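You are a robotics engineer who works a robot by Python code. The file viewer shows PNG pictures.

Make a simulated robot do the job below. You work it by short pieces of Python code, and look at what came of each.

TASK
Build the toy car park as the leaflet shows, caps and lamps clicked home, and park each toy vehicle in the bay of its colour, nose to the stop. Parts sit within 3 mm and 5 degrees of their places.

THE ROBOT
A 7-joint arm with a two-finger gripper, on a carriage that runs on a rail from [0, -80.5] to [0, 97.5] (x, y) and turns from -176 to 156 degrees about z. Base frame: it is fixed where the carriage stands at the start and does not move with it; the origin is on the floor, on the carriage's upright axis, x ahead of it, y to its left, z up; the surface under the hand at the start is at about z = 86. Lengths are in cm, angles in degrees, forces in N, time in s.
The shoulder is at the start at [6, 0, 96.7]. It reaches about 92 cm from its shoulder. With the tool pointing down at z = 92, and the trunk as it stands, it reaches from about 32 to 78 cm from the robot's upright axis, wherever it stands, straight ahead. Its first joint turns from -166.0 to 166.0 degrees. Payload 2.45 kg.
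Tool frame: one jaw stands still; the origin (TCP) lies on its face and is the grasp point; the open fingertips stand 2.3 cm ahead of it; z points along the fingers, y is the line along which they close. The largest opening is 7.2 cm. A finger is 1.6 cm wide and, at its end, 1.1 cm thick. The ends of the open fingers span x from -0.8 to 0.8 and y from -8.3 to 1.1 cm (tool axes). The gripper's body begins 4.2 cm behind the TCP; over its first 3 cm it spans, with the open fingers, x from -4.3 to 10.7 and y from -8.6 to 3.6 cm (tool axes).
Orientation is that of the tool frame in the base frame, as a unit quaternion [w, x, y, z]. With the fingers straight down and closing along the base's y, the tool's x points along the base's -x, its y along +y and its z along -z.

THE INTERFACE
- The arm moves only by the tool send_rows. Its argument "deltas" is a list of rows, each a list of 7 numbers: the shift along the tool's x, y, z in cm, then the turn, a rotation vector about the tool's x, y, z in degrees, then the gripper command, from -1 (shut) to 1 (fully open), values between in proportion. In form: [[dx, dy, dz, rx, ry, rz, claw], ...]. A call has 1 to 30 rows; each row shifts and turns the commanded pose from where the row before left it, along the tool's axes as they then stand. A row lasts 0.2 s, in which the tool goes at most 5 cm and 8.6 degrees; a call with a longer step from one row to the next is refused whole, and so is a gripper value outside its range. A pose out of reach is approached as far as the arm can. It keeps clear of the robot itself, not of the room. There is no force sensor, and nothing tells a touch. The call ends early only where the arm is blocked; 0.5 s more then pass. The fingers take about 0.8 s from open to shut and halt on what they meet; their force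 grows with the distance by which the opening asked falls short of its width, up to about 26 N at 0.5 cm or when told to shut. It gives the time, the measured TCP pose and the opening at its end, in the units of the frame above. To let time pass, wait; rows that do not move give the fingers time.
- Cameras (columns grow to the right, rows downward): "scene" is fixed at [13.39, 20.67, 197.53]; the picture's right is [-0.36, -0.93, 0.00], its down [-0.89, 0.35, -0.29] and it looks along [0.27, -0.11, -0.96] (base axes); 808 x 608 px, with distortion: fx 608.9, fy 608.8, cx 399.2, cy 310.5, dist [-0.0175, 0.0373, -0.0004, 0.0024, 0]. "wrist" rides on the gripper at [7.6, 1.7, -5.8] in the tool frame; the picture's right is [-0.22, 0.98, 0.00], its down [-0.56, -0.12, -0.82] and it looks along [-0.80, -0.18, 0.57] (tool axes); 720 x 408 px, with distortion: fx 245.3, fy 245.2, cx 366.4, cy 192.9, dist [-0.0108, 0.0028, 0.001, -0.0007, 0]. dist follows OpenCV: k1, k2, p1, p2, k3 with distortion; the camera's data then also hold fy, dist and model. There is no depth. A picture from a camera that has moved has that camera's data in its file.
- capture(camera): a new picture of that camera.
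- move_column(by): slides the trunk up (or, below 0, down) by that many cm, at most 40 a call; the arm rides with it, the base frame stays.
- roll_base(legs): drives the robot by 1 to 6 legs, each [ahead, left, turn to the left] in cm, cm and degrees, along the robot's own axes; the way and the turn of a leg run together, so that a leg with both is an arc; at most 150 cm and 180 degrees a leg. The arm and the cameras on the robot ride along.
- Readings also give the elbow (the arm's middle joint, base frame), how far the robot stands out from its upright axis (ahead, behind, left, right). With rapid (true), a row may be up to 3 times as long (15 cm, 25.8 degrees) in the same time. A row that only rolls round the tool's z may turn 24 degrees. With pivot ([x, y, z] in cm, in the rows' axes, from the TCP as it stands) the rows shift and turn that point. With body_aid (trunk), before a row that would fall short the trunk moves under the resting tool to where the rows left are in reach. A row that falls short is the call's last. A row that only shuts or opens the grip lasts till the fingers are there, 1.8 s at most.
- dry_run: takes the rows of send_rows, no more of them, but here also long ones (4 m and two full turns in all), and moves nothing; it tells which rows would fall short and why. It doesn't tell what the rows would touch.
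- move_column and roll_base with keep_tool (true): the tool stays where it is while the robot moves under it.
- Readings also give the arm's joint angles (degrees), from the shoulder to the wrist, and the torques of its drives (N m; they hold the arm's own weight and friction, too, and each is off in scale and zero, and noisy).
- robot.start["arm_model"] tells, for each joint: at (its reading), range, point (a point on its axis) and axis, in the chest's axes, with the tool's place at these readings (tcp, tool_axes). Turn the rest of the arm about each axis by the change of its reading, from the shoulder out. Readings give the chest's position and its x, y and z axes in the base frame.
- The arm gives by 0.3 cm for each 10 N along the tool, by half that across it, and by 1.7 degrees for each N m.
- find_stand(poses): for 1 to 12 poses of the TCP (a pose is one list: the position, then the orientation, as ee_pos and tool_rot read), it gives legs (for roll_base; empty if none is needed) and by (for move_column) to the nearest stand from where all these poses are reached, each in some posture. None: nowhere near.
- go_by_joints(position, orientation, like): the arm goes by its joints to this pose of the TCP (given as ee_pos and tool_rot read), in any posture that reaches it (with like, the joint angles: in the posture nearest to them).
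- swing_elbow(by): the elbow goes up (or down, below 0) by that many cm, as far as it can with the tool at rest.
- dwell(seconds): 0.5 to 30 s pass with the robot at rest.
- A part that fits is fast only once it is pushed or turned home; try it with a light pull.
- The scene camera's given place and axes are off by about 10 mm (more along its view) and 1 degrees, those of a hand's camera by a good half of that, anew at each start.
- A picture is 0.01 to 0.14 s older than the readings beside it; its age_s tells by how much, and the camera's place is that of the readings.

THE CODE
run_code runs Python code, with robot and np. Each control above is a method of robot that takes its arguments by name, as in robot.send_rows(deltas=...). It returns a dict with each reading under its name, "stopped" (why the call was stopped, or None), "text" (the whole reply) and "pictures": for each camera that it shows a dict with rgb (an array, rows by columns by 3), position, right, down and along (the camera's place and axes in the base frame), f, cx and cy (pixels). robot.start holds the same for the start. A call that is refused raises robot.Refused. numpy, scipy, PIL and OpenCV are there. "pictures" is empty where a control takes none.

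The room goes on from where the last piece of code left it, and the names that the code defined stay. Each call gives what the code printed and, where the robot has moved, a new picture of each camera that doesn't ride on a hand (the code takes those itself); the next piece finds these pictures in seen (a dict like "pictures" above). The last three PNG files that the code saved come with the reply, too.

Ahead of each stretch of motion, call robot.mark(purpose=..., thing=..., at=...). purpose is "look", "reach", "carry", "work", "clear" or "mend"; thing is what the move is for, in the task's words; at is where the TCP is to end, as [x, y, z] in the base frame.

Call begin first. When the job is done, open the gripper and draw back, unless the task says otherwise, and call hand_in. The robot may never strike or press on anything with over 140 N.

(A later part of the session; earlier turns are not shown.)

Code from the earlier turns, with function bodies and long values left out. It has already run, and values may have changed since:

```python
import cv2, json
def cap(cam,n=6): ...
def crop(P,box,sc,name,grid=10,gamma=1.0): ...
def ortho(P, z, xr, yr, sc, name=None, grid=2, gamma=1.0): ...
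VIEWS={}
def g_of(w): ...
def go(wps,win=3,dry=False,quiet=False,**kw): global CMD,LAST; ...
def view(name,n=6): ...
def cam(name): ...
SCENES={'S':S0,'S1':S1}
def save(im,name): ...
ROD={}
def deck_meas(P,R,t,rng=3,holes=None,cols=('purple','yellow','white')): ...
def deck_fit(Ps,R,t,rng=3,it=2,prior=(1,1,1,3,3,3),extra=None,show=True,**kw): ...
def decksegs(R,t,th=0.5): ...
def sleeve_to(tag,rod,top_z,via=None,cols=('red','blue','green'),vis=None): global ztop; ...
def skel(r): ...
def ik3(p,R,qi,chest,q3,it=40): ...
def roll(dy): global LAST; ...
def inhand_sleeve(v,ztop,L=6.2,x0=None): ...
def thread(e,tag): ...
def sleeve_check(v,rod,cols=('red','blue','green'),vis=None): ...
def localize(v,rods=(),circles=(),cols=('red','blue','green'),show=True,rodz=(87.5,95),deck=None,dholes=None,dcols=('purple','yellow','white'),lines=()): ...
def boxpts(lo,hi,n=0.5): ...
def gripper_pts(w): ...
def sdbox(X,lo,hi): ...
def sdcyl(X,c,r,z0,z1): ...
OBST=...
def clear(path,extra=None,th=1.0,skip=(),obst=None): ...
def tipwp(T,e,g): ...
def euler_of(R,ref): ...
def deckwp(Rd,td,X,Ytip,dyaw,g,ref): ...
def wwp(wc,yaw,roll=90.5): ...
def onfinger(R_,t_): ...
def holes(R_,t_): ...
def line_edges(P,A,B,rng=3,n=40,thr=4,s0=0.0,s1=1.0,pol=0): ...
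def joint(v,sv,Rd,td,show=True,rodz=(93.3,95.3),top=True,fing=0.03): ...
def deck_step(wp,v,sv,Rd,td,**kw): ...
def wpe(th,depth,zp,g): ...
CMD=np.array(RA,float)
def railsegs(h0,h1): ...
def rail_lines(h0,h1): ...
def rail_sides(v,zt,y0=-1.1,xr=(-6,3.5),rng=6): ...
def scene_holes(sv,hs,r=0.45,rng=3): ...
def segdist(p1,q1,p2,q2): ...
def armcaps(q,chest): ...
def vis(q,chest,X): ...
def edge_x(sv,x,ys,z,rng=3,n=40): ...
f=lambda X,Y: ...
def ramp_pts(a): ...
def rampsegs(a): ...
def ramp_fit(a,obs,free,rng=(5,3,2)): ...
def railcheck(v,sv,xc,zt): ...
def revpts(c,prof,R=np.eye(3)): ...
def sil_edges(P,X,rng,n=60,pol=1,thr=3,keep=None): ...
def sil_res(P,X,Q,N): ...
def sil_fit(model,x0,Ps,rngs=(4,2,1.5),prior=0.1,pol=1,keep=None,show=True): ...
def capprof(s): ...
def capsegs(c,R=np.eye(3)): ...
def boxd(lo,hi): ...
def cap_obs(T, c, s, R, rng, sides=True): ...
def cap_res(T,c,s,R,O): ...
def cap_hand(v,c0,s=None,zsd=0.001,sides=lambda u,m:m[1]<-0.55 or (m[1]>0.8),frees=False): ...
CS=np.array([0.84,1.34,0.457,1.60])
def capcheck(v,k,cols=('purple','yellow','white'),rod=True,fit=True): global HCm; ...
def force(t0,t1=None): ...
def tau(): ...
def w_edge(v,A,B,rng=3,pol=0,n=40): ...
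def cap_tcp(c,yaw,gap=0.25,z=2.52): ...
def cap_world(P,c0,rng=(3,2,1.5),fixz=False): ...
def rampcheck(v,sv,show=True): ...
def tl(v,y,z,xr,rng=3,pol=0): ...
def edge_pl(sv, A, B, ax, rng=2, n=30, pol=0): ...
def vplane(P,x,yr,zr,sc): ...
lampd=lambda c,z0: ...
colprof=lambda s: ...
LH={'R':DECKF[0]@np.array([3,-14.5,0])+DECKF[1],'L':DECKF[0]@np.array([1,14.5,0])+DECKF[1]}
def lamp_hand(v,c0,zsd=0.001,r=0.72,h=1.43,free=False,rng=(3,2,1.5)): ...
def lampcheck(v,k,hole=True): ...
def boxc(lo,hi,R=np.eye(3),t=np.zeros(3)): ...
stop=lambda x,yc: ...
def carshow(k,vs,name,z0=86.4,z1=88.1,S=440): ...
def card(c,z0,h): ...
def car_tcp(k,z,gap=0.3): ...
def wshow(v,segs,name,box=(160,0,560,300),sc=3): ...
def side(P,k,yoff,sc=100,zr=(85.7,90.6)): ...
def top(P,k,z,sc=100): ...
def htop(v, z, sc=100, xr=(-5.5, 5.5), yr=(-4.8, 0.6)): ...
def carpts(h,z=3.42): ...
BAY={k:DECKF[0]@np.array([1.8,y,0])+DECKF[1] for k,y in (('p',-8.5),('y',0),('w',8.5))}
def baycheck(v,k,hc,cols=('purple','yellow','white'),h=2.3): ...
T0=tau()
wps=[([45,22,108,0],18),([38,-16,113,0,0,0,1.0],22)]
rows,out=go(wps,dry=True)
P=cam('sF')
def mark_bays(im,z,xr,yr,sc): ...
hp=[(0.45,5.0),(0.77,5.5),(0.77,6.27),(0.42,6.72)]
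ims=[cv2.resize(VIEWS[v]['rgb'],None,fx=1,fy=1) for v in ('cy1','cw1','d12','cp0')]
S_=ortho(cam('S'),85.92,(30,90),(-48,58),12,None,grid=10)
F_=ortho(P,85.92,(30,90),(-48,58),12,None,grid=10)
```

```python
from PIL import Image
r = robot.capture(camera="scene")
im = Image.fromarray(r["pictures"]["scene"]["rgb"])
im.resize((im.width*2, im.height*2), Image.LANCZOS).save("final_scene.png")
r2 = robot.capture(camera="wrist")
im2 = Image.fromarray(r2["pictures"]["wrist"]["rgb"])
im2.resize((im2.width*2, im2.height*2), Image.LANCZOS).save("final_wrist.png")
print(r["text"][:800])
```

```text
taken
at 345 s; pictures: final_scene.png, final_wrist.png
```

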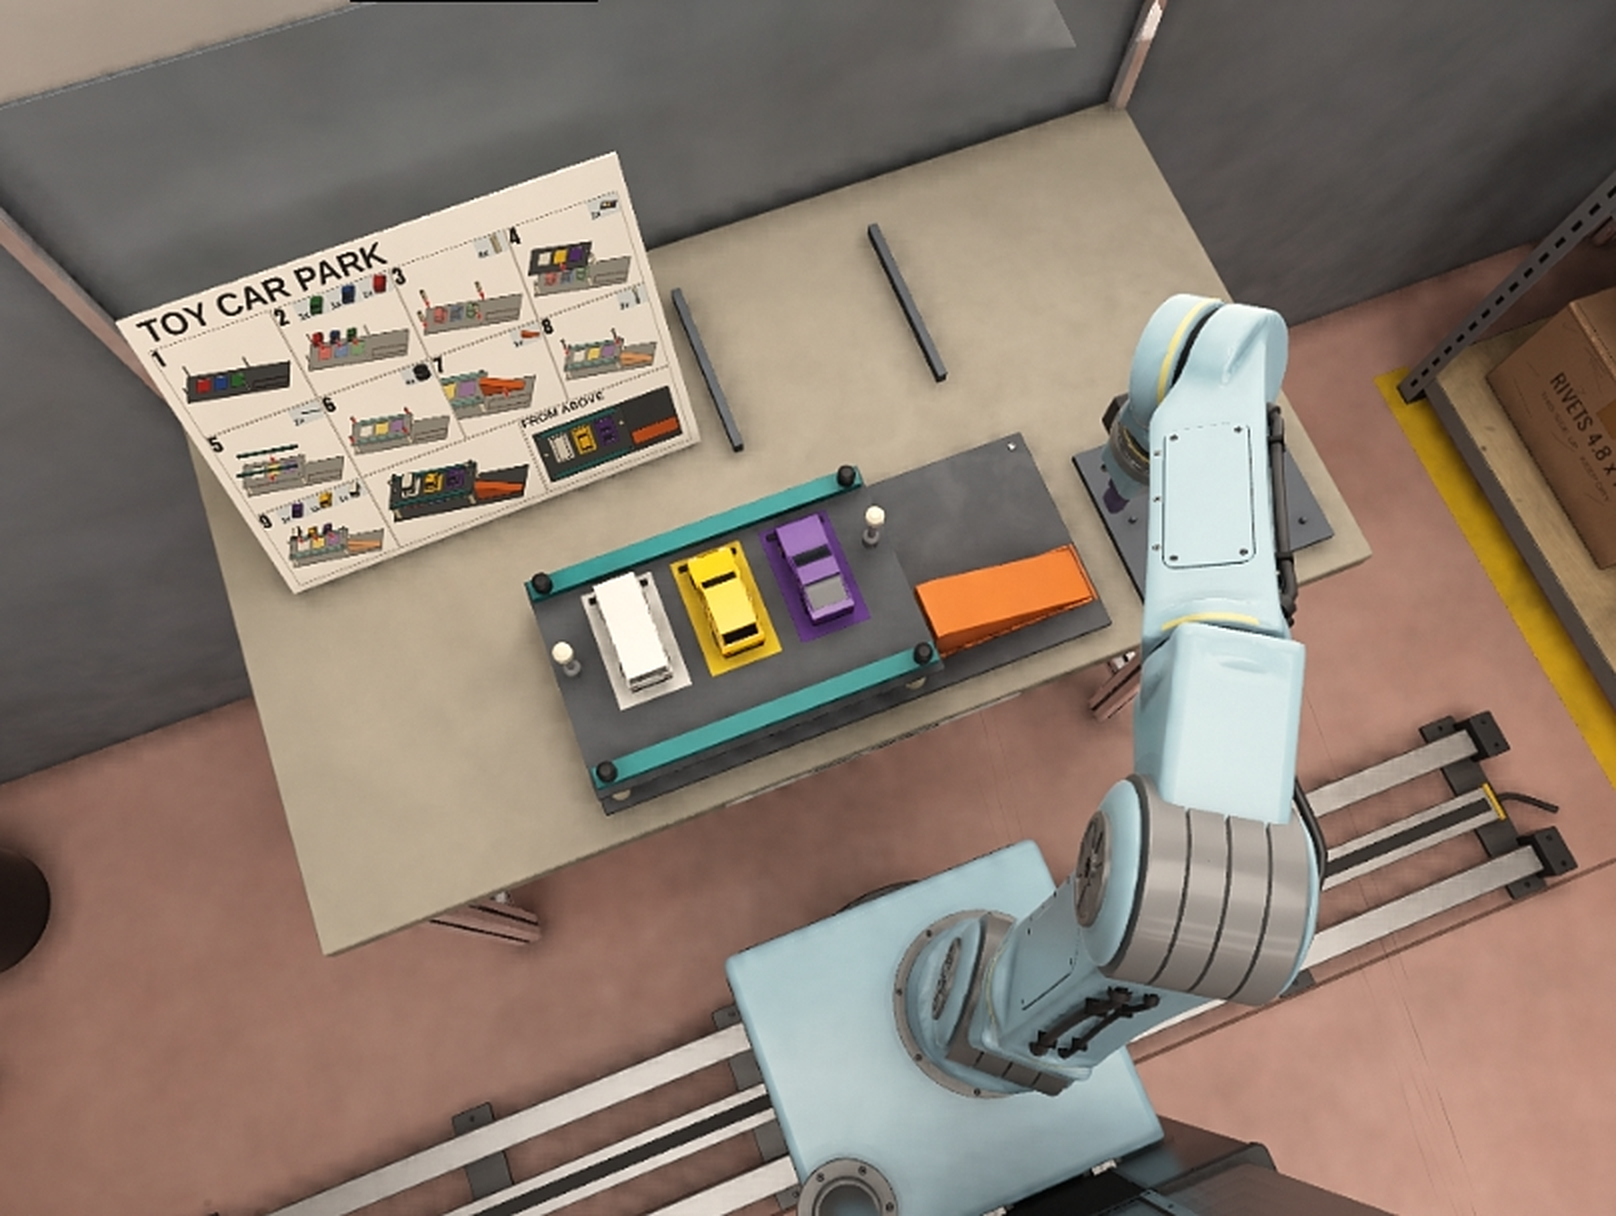

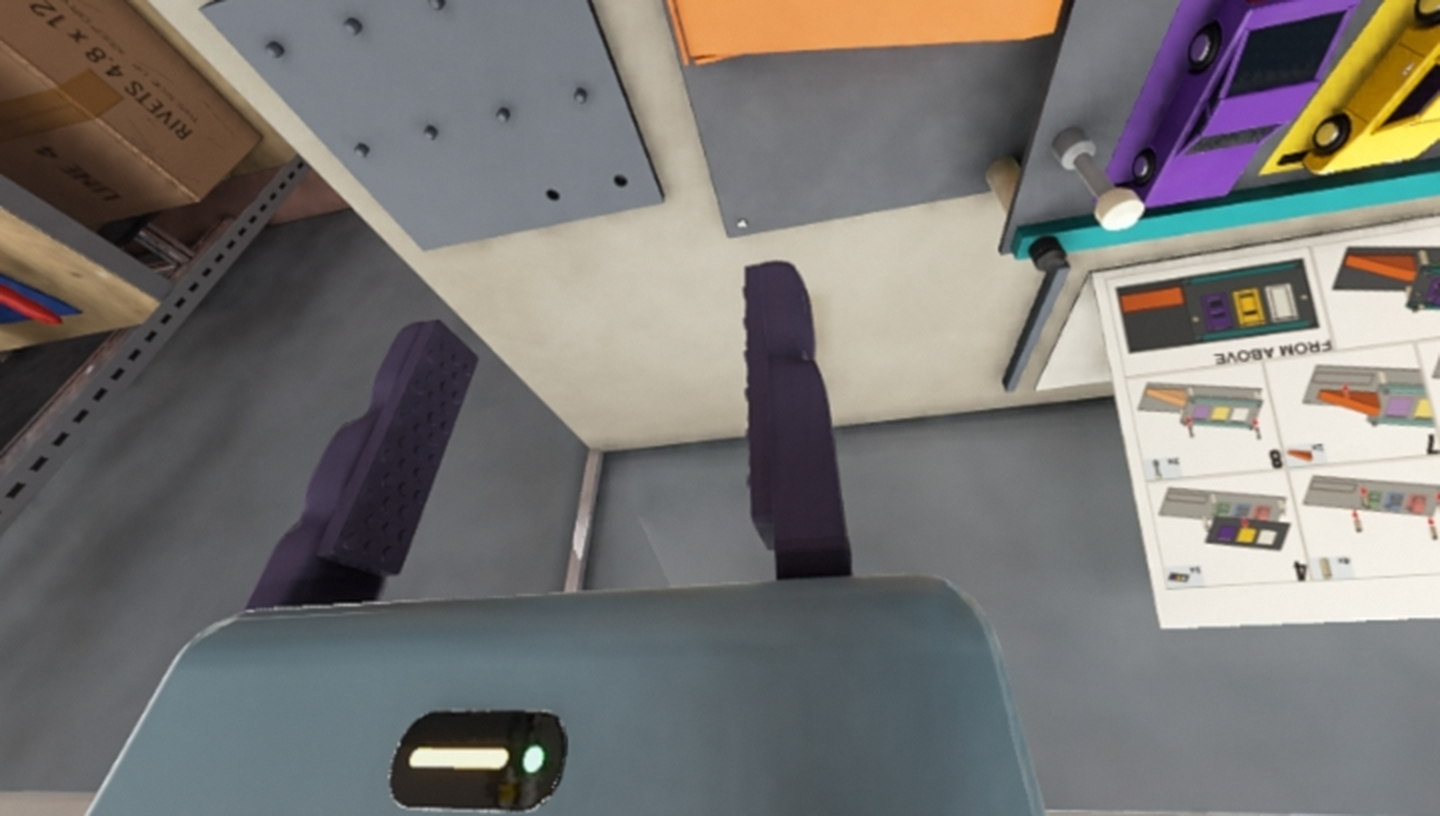

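Request:
hand_in()

```text
Handed in.
```

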